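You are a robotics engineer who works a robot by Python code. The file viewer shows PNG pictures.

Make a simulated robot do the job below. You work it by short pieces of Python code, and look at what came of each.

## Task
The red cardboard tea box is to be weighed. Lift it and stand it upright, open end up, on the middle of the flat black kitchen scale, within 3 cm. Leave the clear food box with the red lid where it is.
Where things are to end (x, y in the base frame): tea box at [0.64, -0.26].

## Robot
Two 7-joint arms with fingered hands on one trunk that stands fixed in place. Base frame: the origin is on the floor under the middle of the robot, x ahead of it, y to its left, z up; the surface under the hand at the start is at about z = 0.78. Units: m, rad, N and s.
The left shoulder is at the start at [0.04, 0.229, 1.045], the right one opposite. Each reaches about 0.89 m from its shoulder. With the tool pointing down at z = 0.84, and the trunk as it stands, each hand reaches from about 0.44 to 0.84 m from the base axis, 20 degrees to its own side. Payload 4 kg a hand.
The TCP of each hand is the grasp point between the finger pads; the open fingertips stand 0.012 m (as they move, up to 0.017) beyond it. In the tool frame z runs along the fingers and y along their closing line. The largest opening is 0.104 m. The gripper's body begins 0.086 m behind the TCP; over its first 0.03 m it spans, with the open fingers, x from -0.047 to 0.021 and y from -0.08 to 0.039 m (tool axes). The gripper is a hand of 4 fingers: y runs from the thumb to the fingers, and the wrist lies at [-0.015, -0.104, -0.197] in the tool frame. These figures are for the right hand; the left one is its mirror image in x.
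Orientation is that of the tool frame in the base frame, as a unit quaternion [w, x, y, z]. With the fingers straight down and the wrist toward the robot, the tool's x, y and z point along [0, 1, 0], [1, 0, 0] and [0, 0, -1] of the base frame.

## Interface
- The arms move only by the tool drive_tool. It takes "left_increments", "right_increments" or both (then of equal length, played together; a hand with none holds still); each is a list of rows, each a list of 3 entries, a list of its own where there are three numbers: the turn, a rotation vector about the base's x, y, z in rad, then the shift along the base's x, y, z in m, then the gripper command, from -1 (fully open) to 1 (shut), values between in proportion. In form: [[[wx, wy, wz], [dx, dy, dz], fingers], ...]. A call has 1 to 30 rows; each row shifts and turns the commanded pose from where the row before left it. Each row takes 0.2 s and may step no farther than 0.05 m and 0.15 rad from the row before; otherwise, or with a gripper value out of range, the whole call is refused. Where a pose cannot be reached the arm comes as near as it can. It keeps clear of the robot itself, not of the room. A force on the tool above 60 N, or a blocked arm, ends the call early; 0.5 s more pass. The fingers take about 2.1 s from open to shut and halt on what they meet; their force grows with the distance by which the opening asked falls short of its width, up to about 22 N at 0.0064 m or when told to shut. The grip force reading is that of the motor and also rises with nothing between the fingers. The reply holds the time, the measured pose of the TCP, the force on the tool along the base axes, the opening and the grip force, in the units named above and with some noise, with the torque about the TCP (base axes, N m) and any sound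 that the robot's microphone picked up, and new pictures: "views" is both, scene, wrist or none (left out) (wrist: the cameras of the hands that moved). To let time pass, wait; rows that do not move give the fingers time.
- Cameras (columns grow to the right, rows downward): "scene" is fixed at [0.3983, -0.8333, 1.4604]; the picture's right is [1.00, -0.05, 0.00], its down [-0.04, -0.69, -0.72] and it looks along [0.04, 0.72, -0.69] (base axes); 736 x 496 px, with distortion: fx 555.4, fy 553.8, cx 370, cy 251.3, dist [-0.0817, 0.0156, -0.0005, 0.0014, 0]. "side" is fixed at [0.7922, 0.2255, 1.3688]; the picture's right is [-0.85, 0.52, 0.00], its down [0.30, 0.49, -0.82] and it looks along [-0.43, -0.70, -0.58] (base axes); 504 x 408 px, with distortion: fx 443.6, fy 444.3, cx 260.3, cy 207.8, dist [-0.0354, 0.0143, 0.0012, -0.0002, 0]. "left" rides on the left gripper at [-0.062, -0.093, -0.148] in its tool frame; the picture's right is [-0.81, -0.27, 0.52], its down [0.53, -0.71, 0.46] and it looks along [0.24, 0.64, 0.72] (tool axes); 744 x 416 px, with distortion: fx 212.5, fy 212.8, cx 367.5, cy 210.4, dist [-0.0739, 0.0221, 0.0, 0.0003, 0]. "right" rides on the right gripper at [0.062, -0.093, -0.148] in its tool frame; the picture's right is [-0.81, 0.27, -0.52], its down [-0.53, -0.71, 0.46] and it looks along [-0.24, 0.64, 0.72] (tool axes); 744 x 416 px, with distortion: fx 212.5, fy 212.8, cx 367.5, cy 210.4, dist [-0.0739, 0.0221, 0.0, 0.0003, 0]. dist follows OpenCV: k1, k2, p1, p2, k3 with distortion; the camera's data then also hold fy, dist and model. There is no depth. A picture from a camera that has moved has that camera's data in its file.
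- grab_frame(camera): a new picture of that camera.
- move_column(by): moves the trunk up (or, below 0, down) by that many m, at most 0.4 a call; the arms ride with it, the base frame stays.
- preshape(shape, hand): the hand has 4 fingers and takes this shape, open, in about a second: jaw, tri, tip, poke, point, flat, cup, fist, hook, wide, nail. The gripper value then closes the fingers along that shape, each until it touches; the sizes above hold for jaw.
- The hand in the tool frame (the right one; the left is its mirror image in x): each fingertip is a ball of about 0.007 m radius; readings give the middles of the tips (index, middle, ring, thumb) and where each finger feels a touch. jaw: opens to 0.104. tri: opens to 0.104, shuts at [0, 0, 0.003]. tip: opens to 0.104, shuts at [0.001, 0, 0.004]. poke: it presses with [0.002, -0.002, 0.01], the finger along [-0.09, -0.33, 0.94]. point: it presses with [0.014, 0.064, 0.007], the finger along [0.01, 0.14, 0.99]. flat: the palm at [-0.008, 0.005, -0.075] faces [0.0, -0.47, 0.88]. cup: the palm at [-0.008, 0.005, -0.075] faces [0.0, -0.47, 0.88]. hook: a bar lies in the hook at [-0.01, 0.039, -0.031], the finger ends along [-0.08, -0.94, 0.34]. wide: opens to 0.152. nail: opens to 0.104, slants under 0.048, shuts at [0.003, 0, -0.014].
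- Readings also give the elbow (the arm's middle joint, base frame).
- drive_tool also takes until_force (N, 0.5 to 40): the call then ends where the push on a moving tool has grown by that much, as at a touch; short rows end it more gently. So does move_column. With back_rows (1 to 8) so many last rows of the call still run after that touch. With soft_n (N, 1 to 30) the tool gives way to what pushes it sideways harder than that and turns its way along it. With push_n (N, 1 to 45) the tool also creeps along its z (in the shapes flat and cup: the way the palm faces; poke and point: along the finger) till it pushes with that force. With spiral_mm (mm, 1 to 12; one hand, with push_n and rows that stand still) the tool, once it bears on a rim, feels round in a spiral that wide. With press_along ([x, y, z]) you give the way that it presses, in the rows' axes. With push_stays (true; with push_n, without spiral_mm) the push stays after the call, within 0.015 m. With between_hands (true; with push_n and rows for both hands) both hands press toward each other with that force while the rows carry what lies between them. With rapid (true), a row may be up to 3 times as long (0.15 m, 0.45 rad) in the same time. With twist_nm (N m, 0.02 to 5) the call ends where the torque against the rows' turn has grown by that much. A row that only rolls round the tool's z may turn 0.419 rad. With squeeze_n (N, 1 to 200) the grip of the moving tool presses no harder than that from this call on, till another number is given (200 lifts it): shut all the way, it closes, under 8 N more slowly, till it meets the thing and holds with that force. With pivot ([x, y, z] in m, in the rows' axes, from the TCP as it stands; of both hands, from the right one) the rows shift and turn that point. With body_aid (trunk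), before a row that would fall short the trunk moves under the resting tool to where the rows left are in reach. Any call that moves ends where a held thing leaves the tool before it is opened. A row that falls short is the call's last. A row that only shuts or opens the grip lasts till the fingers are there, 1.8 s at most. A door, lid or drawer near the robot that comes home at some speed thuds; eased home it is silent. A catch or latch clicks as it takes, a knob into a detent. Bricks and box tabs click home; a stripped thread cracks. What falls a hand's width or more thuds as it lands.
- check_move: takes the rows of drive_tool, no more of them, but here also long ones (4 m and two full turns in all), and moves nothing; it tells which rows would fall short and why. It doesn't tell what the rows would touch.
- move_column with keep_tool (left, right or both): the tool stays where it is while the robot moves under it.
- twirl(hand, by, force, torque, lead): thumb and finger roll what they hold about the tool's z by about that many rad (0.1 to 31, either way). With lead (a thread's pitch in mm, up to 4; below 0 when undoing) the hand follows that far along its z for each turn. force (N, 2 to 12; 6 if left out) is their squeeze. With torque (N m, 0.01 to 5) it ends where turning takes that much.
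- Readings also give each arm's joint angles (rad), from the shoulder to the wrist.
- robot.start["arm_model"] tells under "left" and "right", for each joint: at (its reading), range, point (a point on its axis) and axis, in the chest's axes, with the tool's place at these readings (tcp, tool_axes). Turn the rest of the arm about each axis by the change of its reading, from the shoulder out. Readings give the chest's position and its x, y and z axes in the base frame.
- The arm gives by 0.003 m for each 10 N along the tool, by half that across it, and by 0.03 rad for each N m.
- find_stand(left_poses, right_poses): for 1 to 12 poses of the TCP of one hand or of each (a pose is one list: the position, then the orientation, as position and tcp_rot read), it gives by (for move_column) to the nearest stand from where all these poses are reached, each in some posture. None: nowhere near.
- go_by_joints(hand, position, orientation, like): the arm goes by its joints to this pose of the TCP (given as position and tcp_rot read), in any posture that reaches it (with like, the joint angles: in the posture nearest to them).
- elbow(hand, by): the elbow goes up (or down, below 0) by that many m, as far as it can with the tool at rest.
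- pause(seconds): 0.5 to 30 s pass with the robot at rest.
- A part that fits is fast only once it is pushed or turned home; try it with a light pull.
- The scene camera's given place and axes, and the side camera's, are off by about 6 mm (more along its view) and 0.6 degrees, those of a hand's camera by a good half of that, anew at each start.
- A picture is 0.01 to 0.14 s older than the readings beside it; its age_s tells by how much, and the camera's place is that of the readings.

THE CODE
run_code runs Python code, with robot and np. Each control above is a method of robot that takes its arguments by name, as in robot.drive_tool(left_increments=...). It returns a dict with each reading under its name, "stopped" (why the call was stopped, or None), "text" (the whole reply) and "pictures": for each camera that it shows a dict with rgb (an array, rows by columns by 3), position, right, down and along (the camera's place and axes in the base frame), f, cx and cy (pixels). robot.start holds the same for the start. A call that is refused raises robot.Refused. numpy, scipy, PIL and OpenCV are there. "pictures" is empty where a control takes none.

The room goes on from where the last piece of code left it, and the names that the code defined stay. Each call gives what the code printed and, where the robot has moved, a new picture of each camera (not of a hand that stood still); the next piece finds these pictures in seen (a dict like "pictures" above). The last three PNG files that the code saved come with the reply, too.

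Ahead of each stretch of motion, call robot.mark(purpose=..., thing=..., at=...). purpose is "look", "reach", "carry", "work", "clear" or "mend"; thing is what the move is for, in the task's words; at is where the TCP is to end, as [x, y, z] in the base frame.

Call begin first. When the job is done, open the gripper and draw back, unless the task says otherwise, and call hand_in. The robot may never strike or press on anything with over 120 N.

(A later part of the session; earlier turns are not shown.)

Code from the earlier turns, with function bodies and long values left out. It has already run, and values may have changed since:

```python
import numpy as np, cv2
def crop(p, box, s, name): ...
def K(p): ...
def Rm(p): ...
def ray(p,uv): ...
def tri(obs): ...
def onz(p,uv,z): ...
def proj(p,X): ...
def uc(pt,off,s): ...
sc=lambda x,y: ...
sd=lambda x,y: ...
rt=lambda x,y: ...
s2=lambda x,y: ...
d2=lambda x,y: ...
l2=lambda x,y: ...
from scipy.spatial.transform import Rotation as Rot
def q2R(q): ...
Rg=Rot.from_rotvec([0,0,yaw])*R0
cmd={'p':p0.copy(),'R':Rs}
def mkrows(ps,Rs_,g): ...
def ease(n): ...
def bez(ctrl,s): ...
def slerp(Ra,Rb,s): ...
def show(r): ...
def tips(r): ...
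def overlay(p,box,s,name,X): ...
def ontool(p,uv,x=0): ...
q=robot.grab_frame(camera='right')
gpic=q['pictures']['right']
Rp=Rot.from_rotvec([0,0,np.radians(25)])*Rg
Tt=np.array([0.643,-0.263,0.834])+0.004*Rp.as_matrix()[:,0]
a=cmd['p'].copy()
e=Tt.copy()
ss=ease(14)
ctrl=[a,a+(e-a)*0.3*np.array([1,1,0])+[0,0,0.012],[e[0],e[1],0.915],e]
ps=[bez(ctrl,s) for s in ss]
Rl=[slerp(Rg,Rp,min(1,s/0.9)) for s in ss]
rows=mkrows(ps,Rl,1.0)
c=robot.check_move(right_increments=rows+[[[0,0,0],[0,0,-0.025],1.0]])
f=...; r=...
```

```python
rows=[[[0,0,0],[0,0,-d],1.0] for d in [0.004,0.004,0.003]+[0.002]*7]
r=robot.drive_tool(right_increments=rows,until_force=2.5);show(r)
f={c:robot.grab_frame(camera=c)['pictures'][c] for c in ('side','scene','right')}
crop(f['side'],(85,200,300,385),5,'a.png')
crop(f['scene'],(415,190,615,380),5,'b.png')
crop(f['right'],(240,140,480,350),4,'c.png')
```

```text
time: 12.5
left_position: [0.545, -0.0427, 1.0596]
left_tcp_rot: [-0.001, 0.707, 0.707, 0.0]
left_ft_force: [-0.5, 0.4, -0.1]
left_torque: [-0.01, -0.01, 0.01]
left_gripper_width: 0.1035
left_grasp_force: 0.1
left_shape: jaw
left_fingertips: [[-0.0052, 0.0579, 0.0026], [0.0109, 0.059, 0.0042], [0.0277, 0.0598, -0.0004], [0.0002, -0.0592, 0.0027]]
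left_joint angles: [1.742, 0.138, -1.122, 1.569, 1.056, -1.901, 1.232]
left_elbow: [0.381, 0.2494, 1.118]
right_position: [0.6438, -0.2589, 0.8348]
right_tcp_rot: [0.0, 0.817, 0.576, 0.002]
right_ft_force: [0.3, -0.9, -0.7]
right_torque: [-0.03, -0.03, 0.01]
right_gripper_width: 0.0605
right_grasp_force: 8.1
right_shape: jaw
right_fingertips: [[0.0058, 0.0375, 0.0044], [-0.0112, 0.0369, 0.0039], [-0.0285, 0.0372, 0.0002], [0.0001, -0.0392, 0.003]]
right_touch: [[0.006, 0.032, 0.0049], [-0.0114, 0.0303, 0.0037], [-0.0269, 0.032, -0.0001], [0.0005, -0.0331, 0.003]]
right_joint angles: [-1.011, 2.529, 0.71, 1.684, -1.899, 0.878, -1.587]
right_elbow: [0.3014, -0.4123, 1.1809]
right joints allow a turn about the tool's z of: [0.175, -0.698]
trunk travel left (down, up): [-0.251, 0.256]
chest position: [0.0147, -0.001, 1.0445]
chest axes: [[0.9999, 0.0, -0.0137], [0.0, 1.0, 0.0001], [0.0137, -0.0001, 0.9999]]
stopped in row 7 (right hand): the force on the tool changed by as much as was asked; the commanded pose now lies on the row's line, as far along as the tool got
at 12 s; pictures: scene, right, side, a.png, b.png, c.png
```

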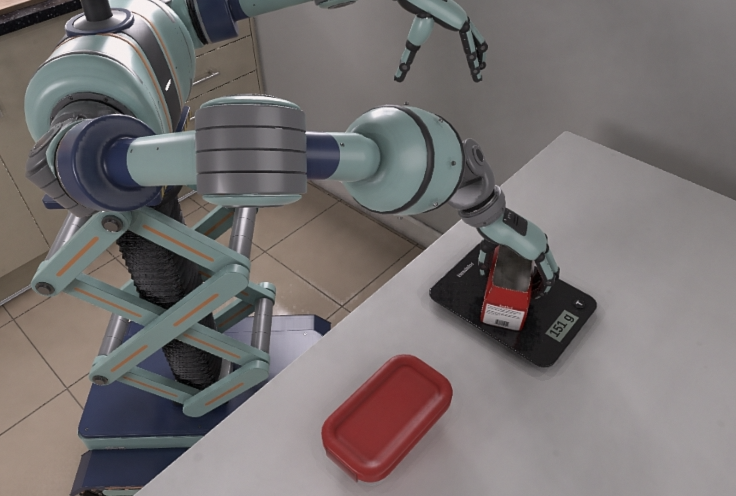

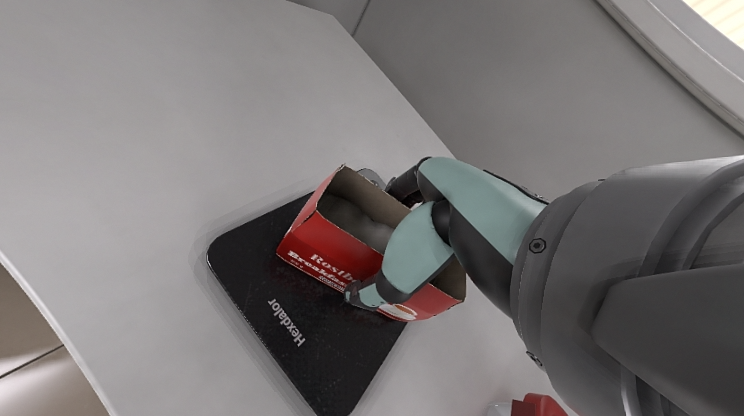

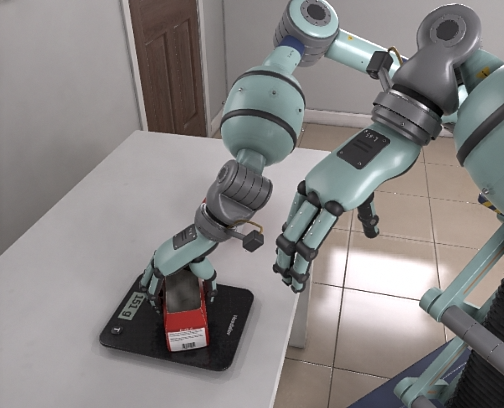

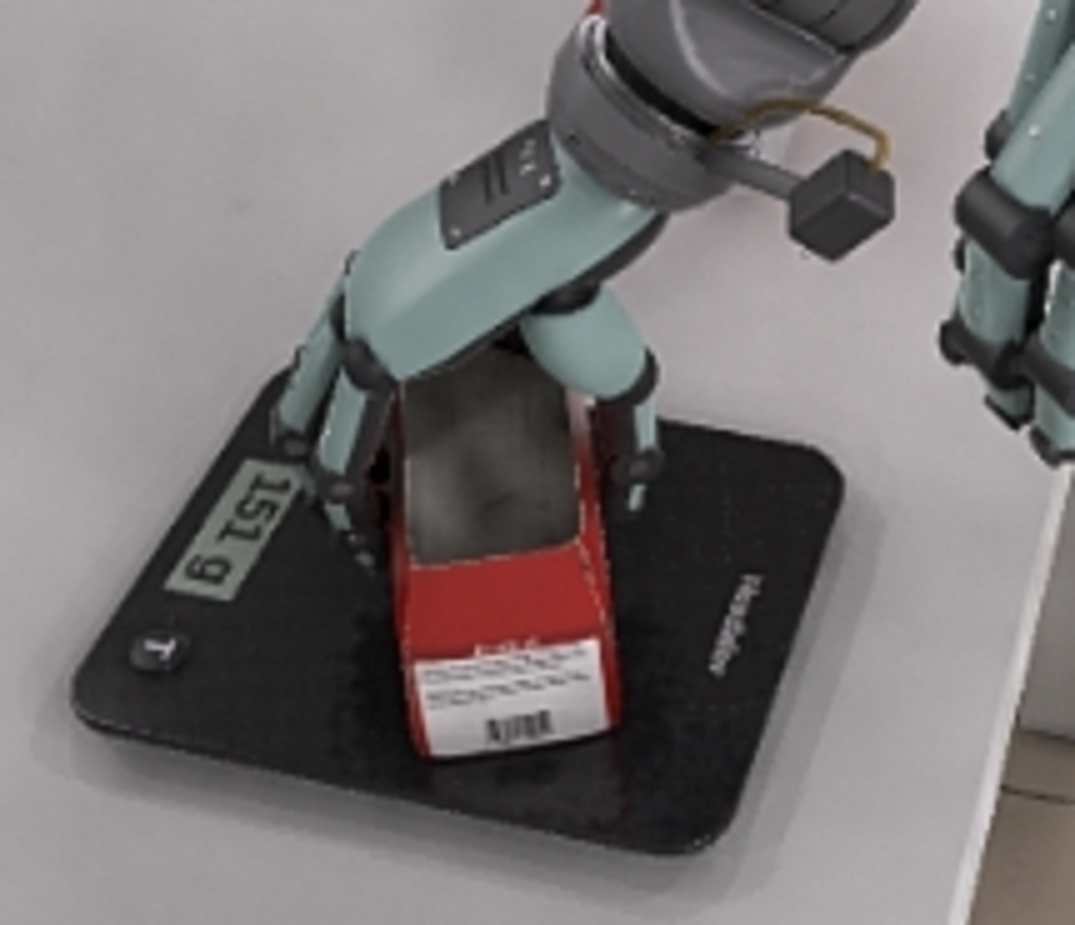

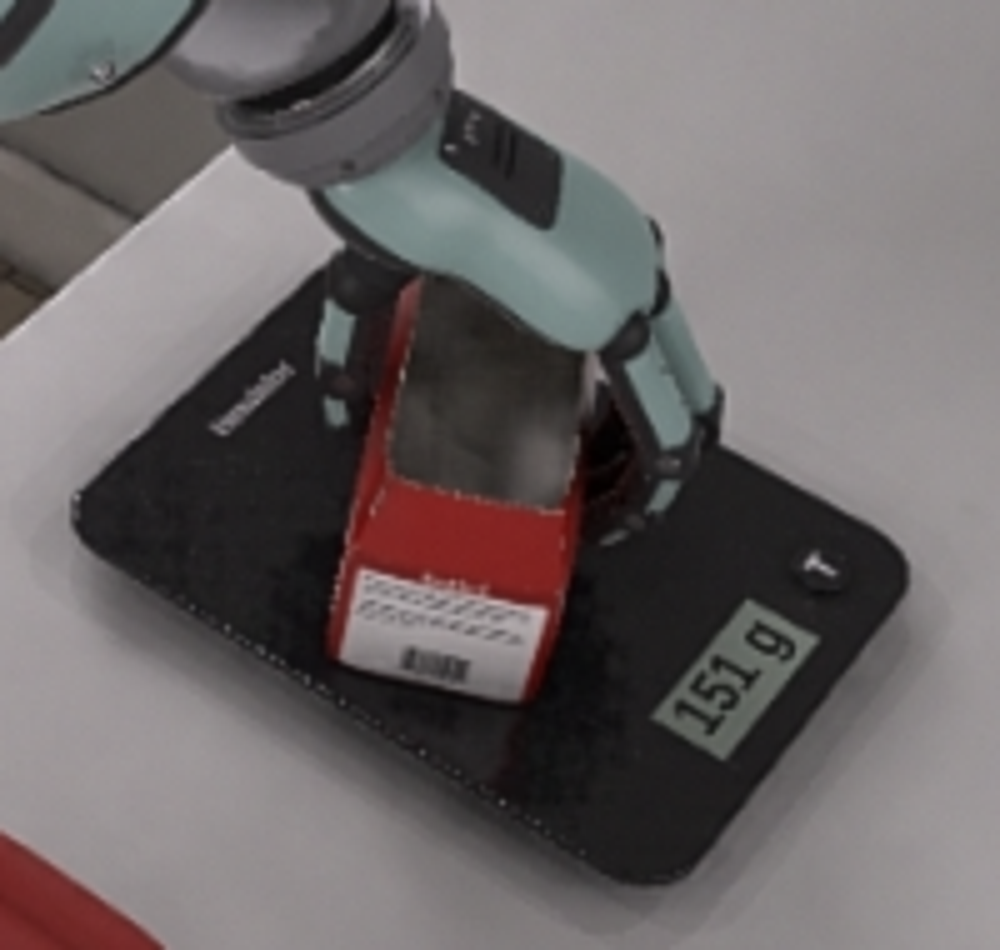

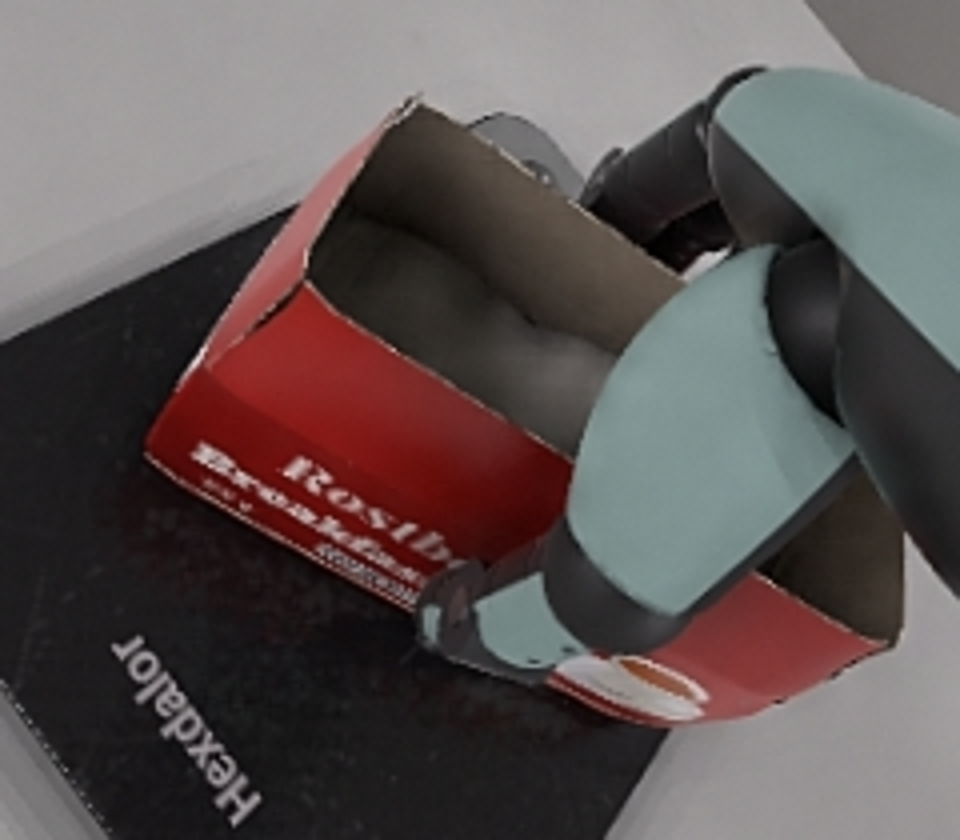

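```python
rows=[[[0,0,0],[0,0,0],-0.75]]
ups=[[0,0,0.008],[0,0,0.018],[0,0,0.026],[0,0,0.03],[-0.008,-0.006,0.028],[-0.016,-0.012,0.022],[-0.016,-0.012,0.012],[-0.008,-0.006,0.004]]
rows+=[[[0,0,0],u,-1.0] for u in ups]
end=np.array(r['right_position'])+np.sum(ups,0)
c=robot.check_move(right_increments=rows);print(c['text'])
if c['text'].startswith('every row'):
    robot.mark(purpose='clear',thing='red cardboard tea box',at=end.tolist())
    r=robot.drive_tool(right_increments=rows);show(r)
    f={c:robot.grab_frame(camera=c)['pictures'][c] for c in ('side','scene','right','left')}
    crop(f['side'],(85,200,300,385),5,'a.png')
    crop(f['scene'],(415,190,615,380),5,'b.png')
    crop(f['left'],(450,125,600,265),6,'c.png')
```

```text
every row is in reach
right fingertips at the last pose, as now bent (base frame): [[0.633, -0.302, 0.978], [0.627, -0.318, 0.978], [0.622, -0.334, 0.982], [0.559, -0.283, 0.979]]
time: 15.8
left_position: [0.5456, -0.0422, 1.0595]
left_tcp_rot: [-0.001, 0.707, 0.707, 0.0]
left_ft_force: [-0.1, -0.2, 0.3]
left_torque: [-0.01, 0.0, 0.0]
left_gripper_width: 0.1035
left_grasp_force: 0.0
left_shape: jaw
left_fingertips: [[-0.0052, 0.0579, 0.0026], [0.0109, 0.059, 0.0042], [0.0277, 0.0598, -0.0004], [0.0002, -0.0592, 0.0027]]
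left_joint angles: [1.742, 0.14, -1.122, 1.571, 1.058, -1.902, 1.232]
left_elbow: [0.381, 0.2494, 1.118]
right_position: [0.5964, -0.2949, 0.9824]
right_tcp_rot: [0.0, 0.817, 0.576, 0.002]
right_ft_force: [0.3, -1.0, -0.5]
right_torque: [0.02, 0.0, 0.02]
right_gripper_width: 0.0962
right_grasp_force: 0.1
right_shape: jaw
right_fingertips: [[0.0054, 0.0588, 0.0033], [-0.0104, 0.0591, 0.0038], [-0.0279, 0.0591, 0.0001], [0.0002, -0.0605, 0.0013]]
right_joint angles: [-0.667, 2.37, 0.737, 1.792, -1.637, 1.07, -1.873]
right_elbow: [0.2203, -0.4517, 1.2398]
right joints allow a turn about the tool's z of: [1.047, -0.698]
trunk travel left (down, up): [-0.251, 0.256]
chest position: [0.0148, -0.0008, 1.0442]
chest axes: [[0.9999, 0.0, -0.0138], [0.0, 1.0, -0.0001], [0.0138, 0.0001, 0.9999]]
at 17 s; pictures: scene, right, side, a.png, b.png, c.png
```

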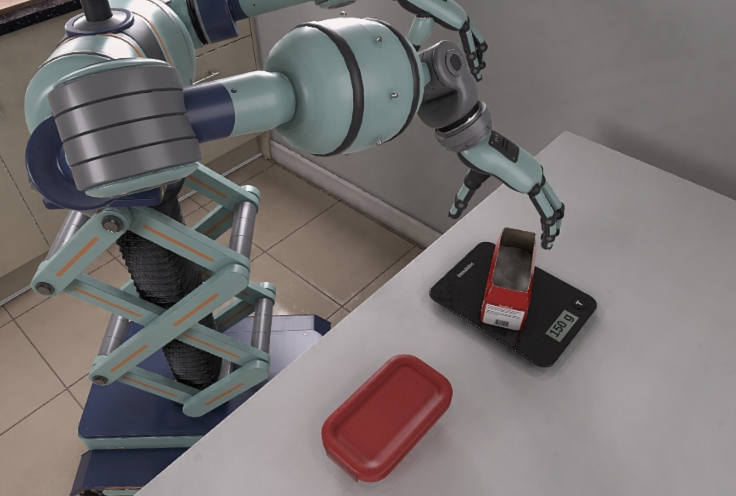

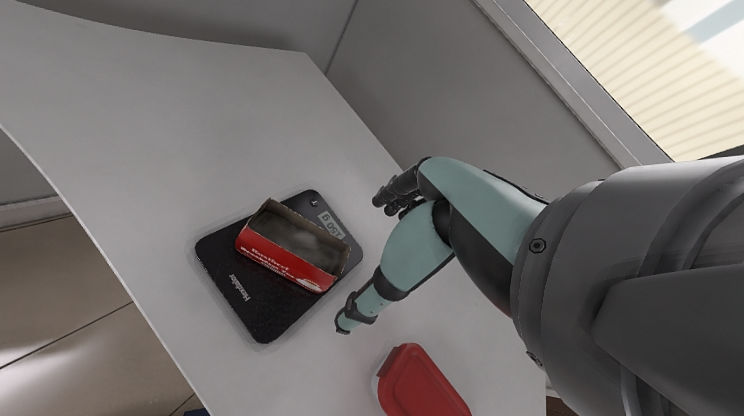

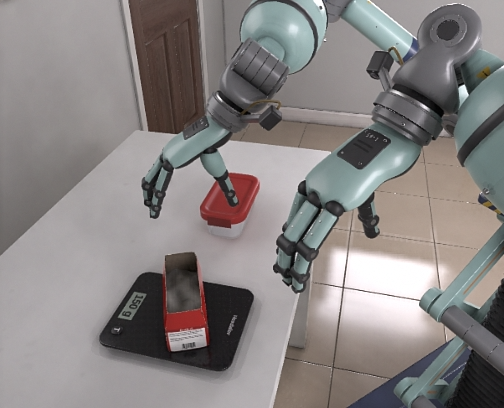

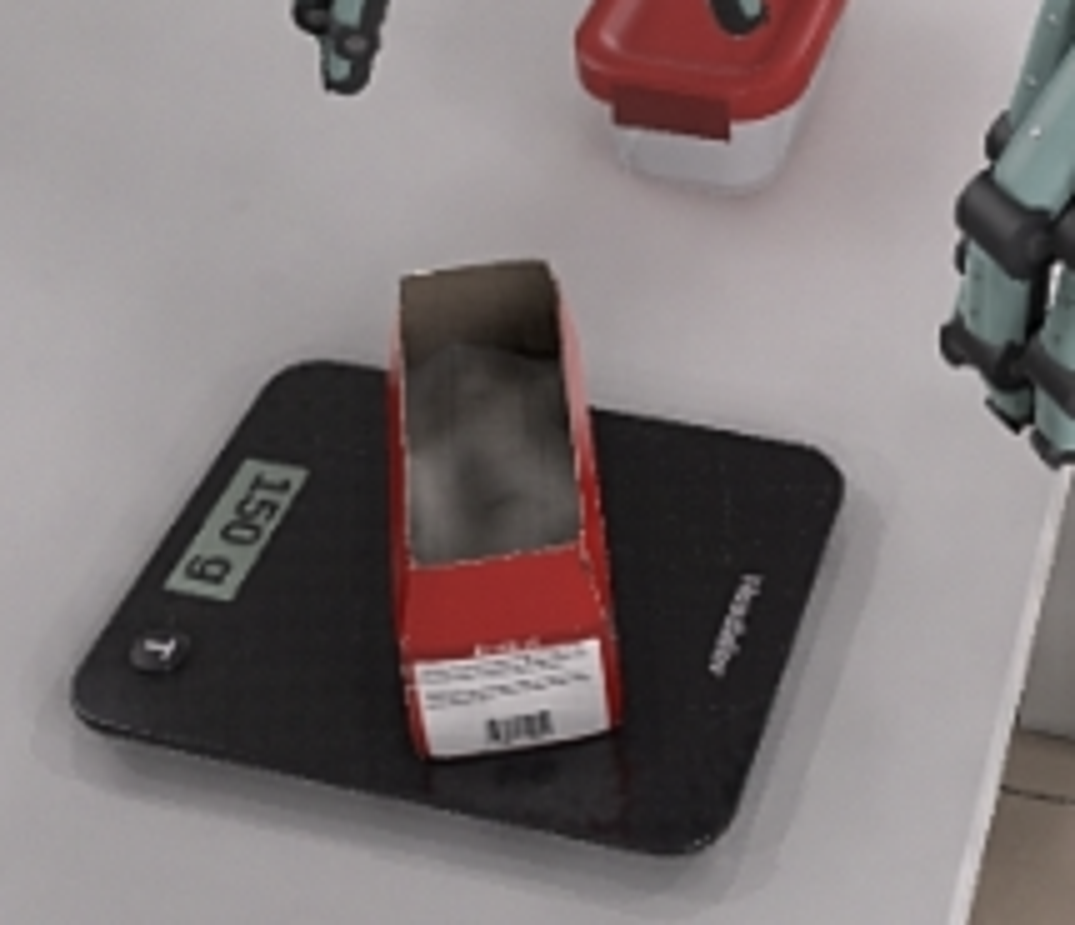

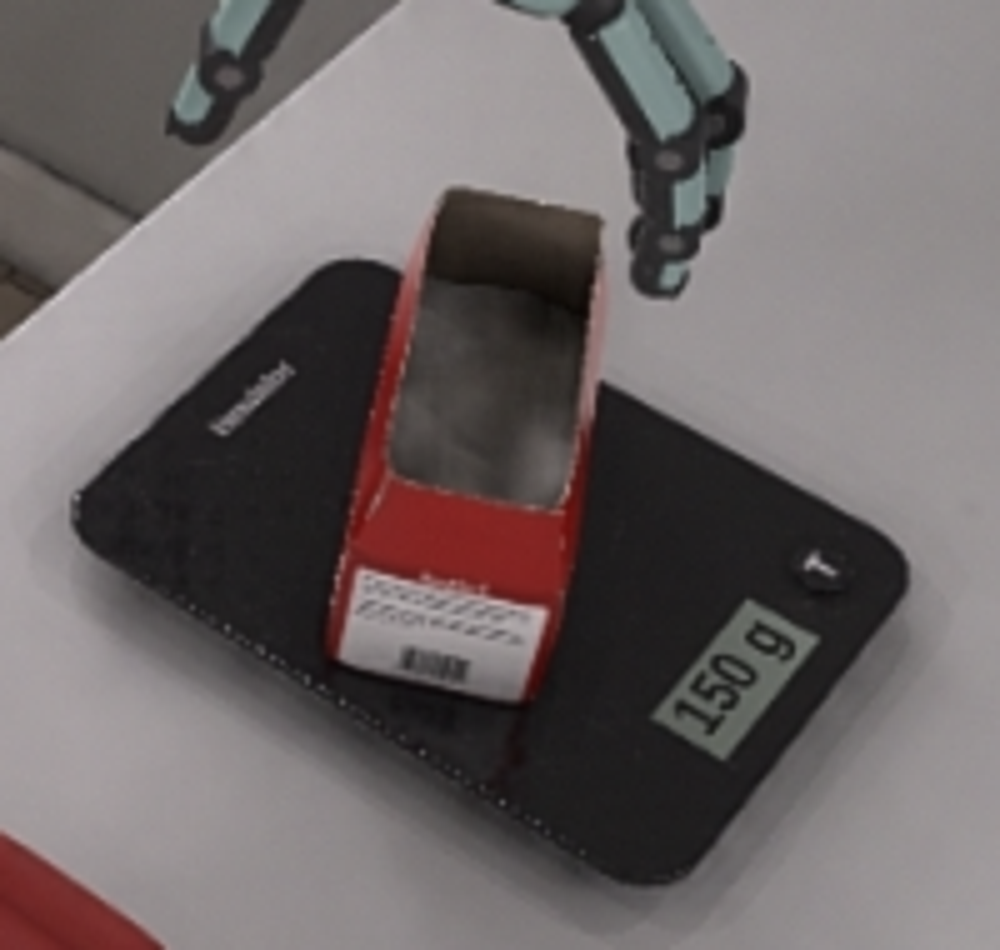

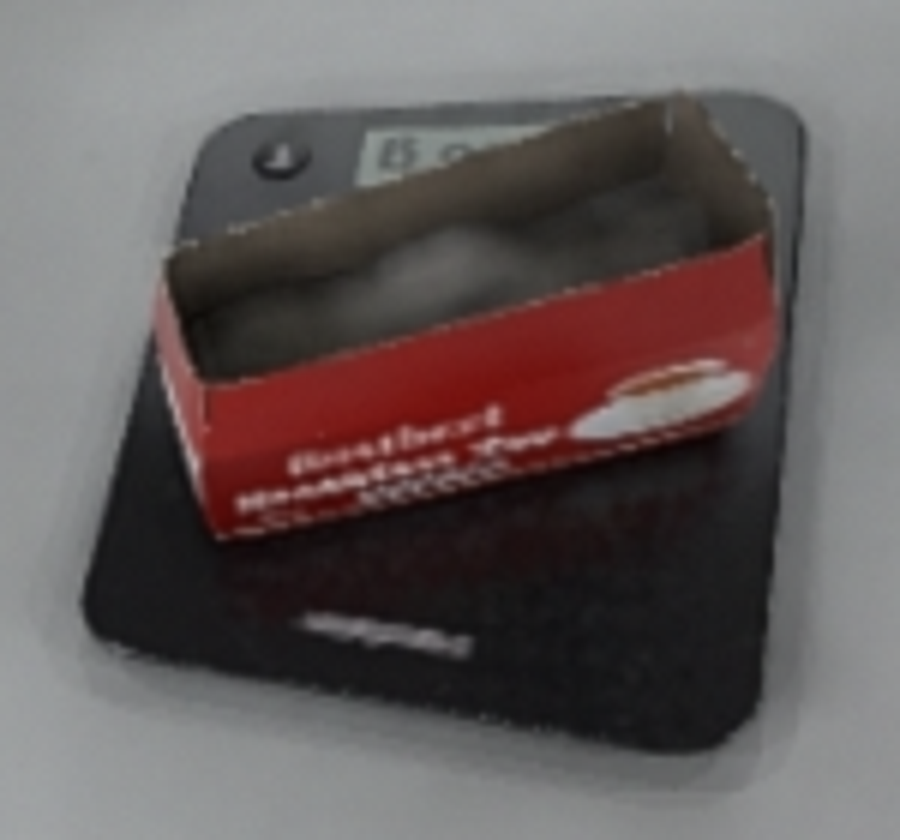

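```python
s3=lambda x,y:(f['scene'],uc((x,y),(415,190),5))
d3=lambda x,y:(f['side'],uc((x,y),(85,200),5))
l3=lambda x,y:(f['left'],uc((x,y),(450,125),6))
Q=[tri(o) for o in ([s3(446,188),d3(581,543),l3(205,383)],[s3(603,217),d3(413,566),l3(165,252)],[s3(563,510),d3(401,277),l3(680,92)],[s3(390,472),d3(549,260),l3(768,230)])]
for q in Q: print(q)
m=np.mean([q[0] for q in Q],0);print(m,'to goal',np.linalg.norm(m[:2]-[0.64,-0.26]),'to scale middle',np.linalg.norm(m[:2]-[0.647,-0.267]))
```

```text
(array([ 0.6393, -0.1936,  0.8852]), [0.003, 0.003, 0.0009])
(array([ 0.684 , -0.2107,  0.8853]), [0.0042, 0.0031, 0.0016])
(array([ 0.6411, -0.3283,  0.8842]), [0.0039, 0.0031, 0.0015])
(array([ 0.5963, -0.3105,  0.8845]), [0.0035, 0.0036, 0.001])
[ 0.6402 -0.2608  0.8848] to goal 0.0008228856176816537 to scale middle 0.009213573938019535
at 17 s; pictures: none, as the robot has not moved
```

Request:
hand_in()

```text
Handed in.
```

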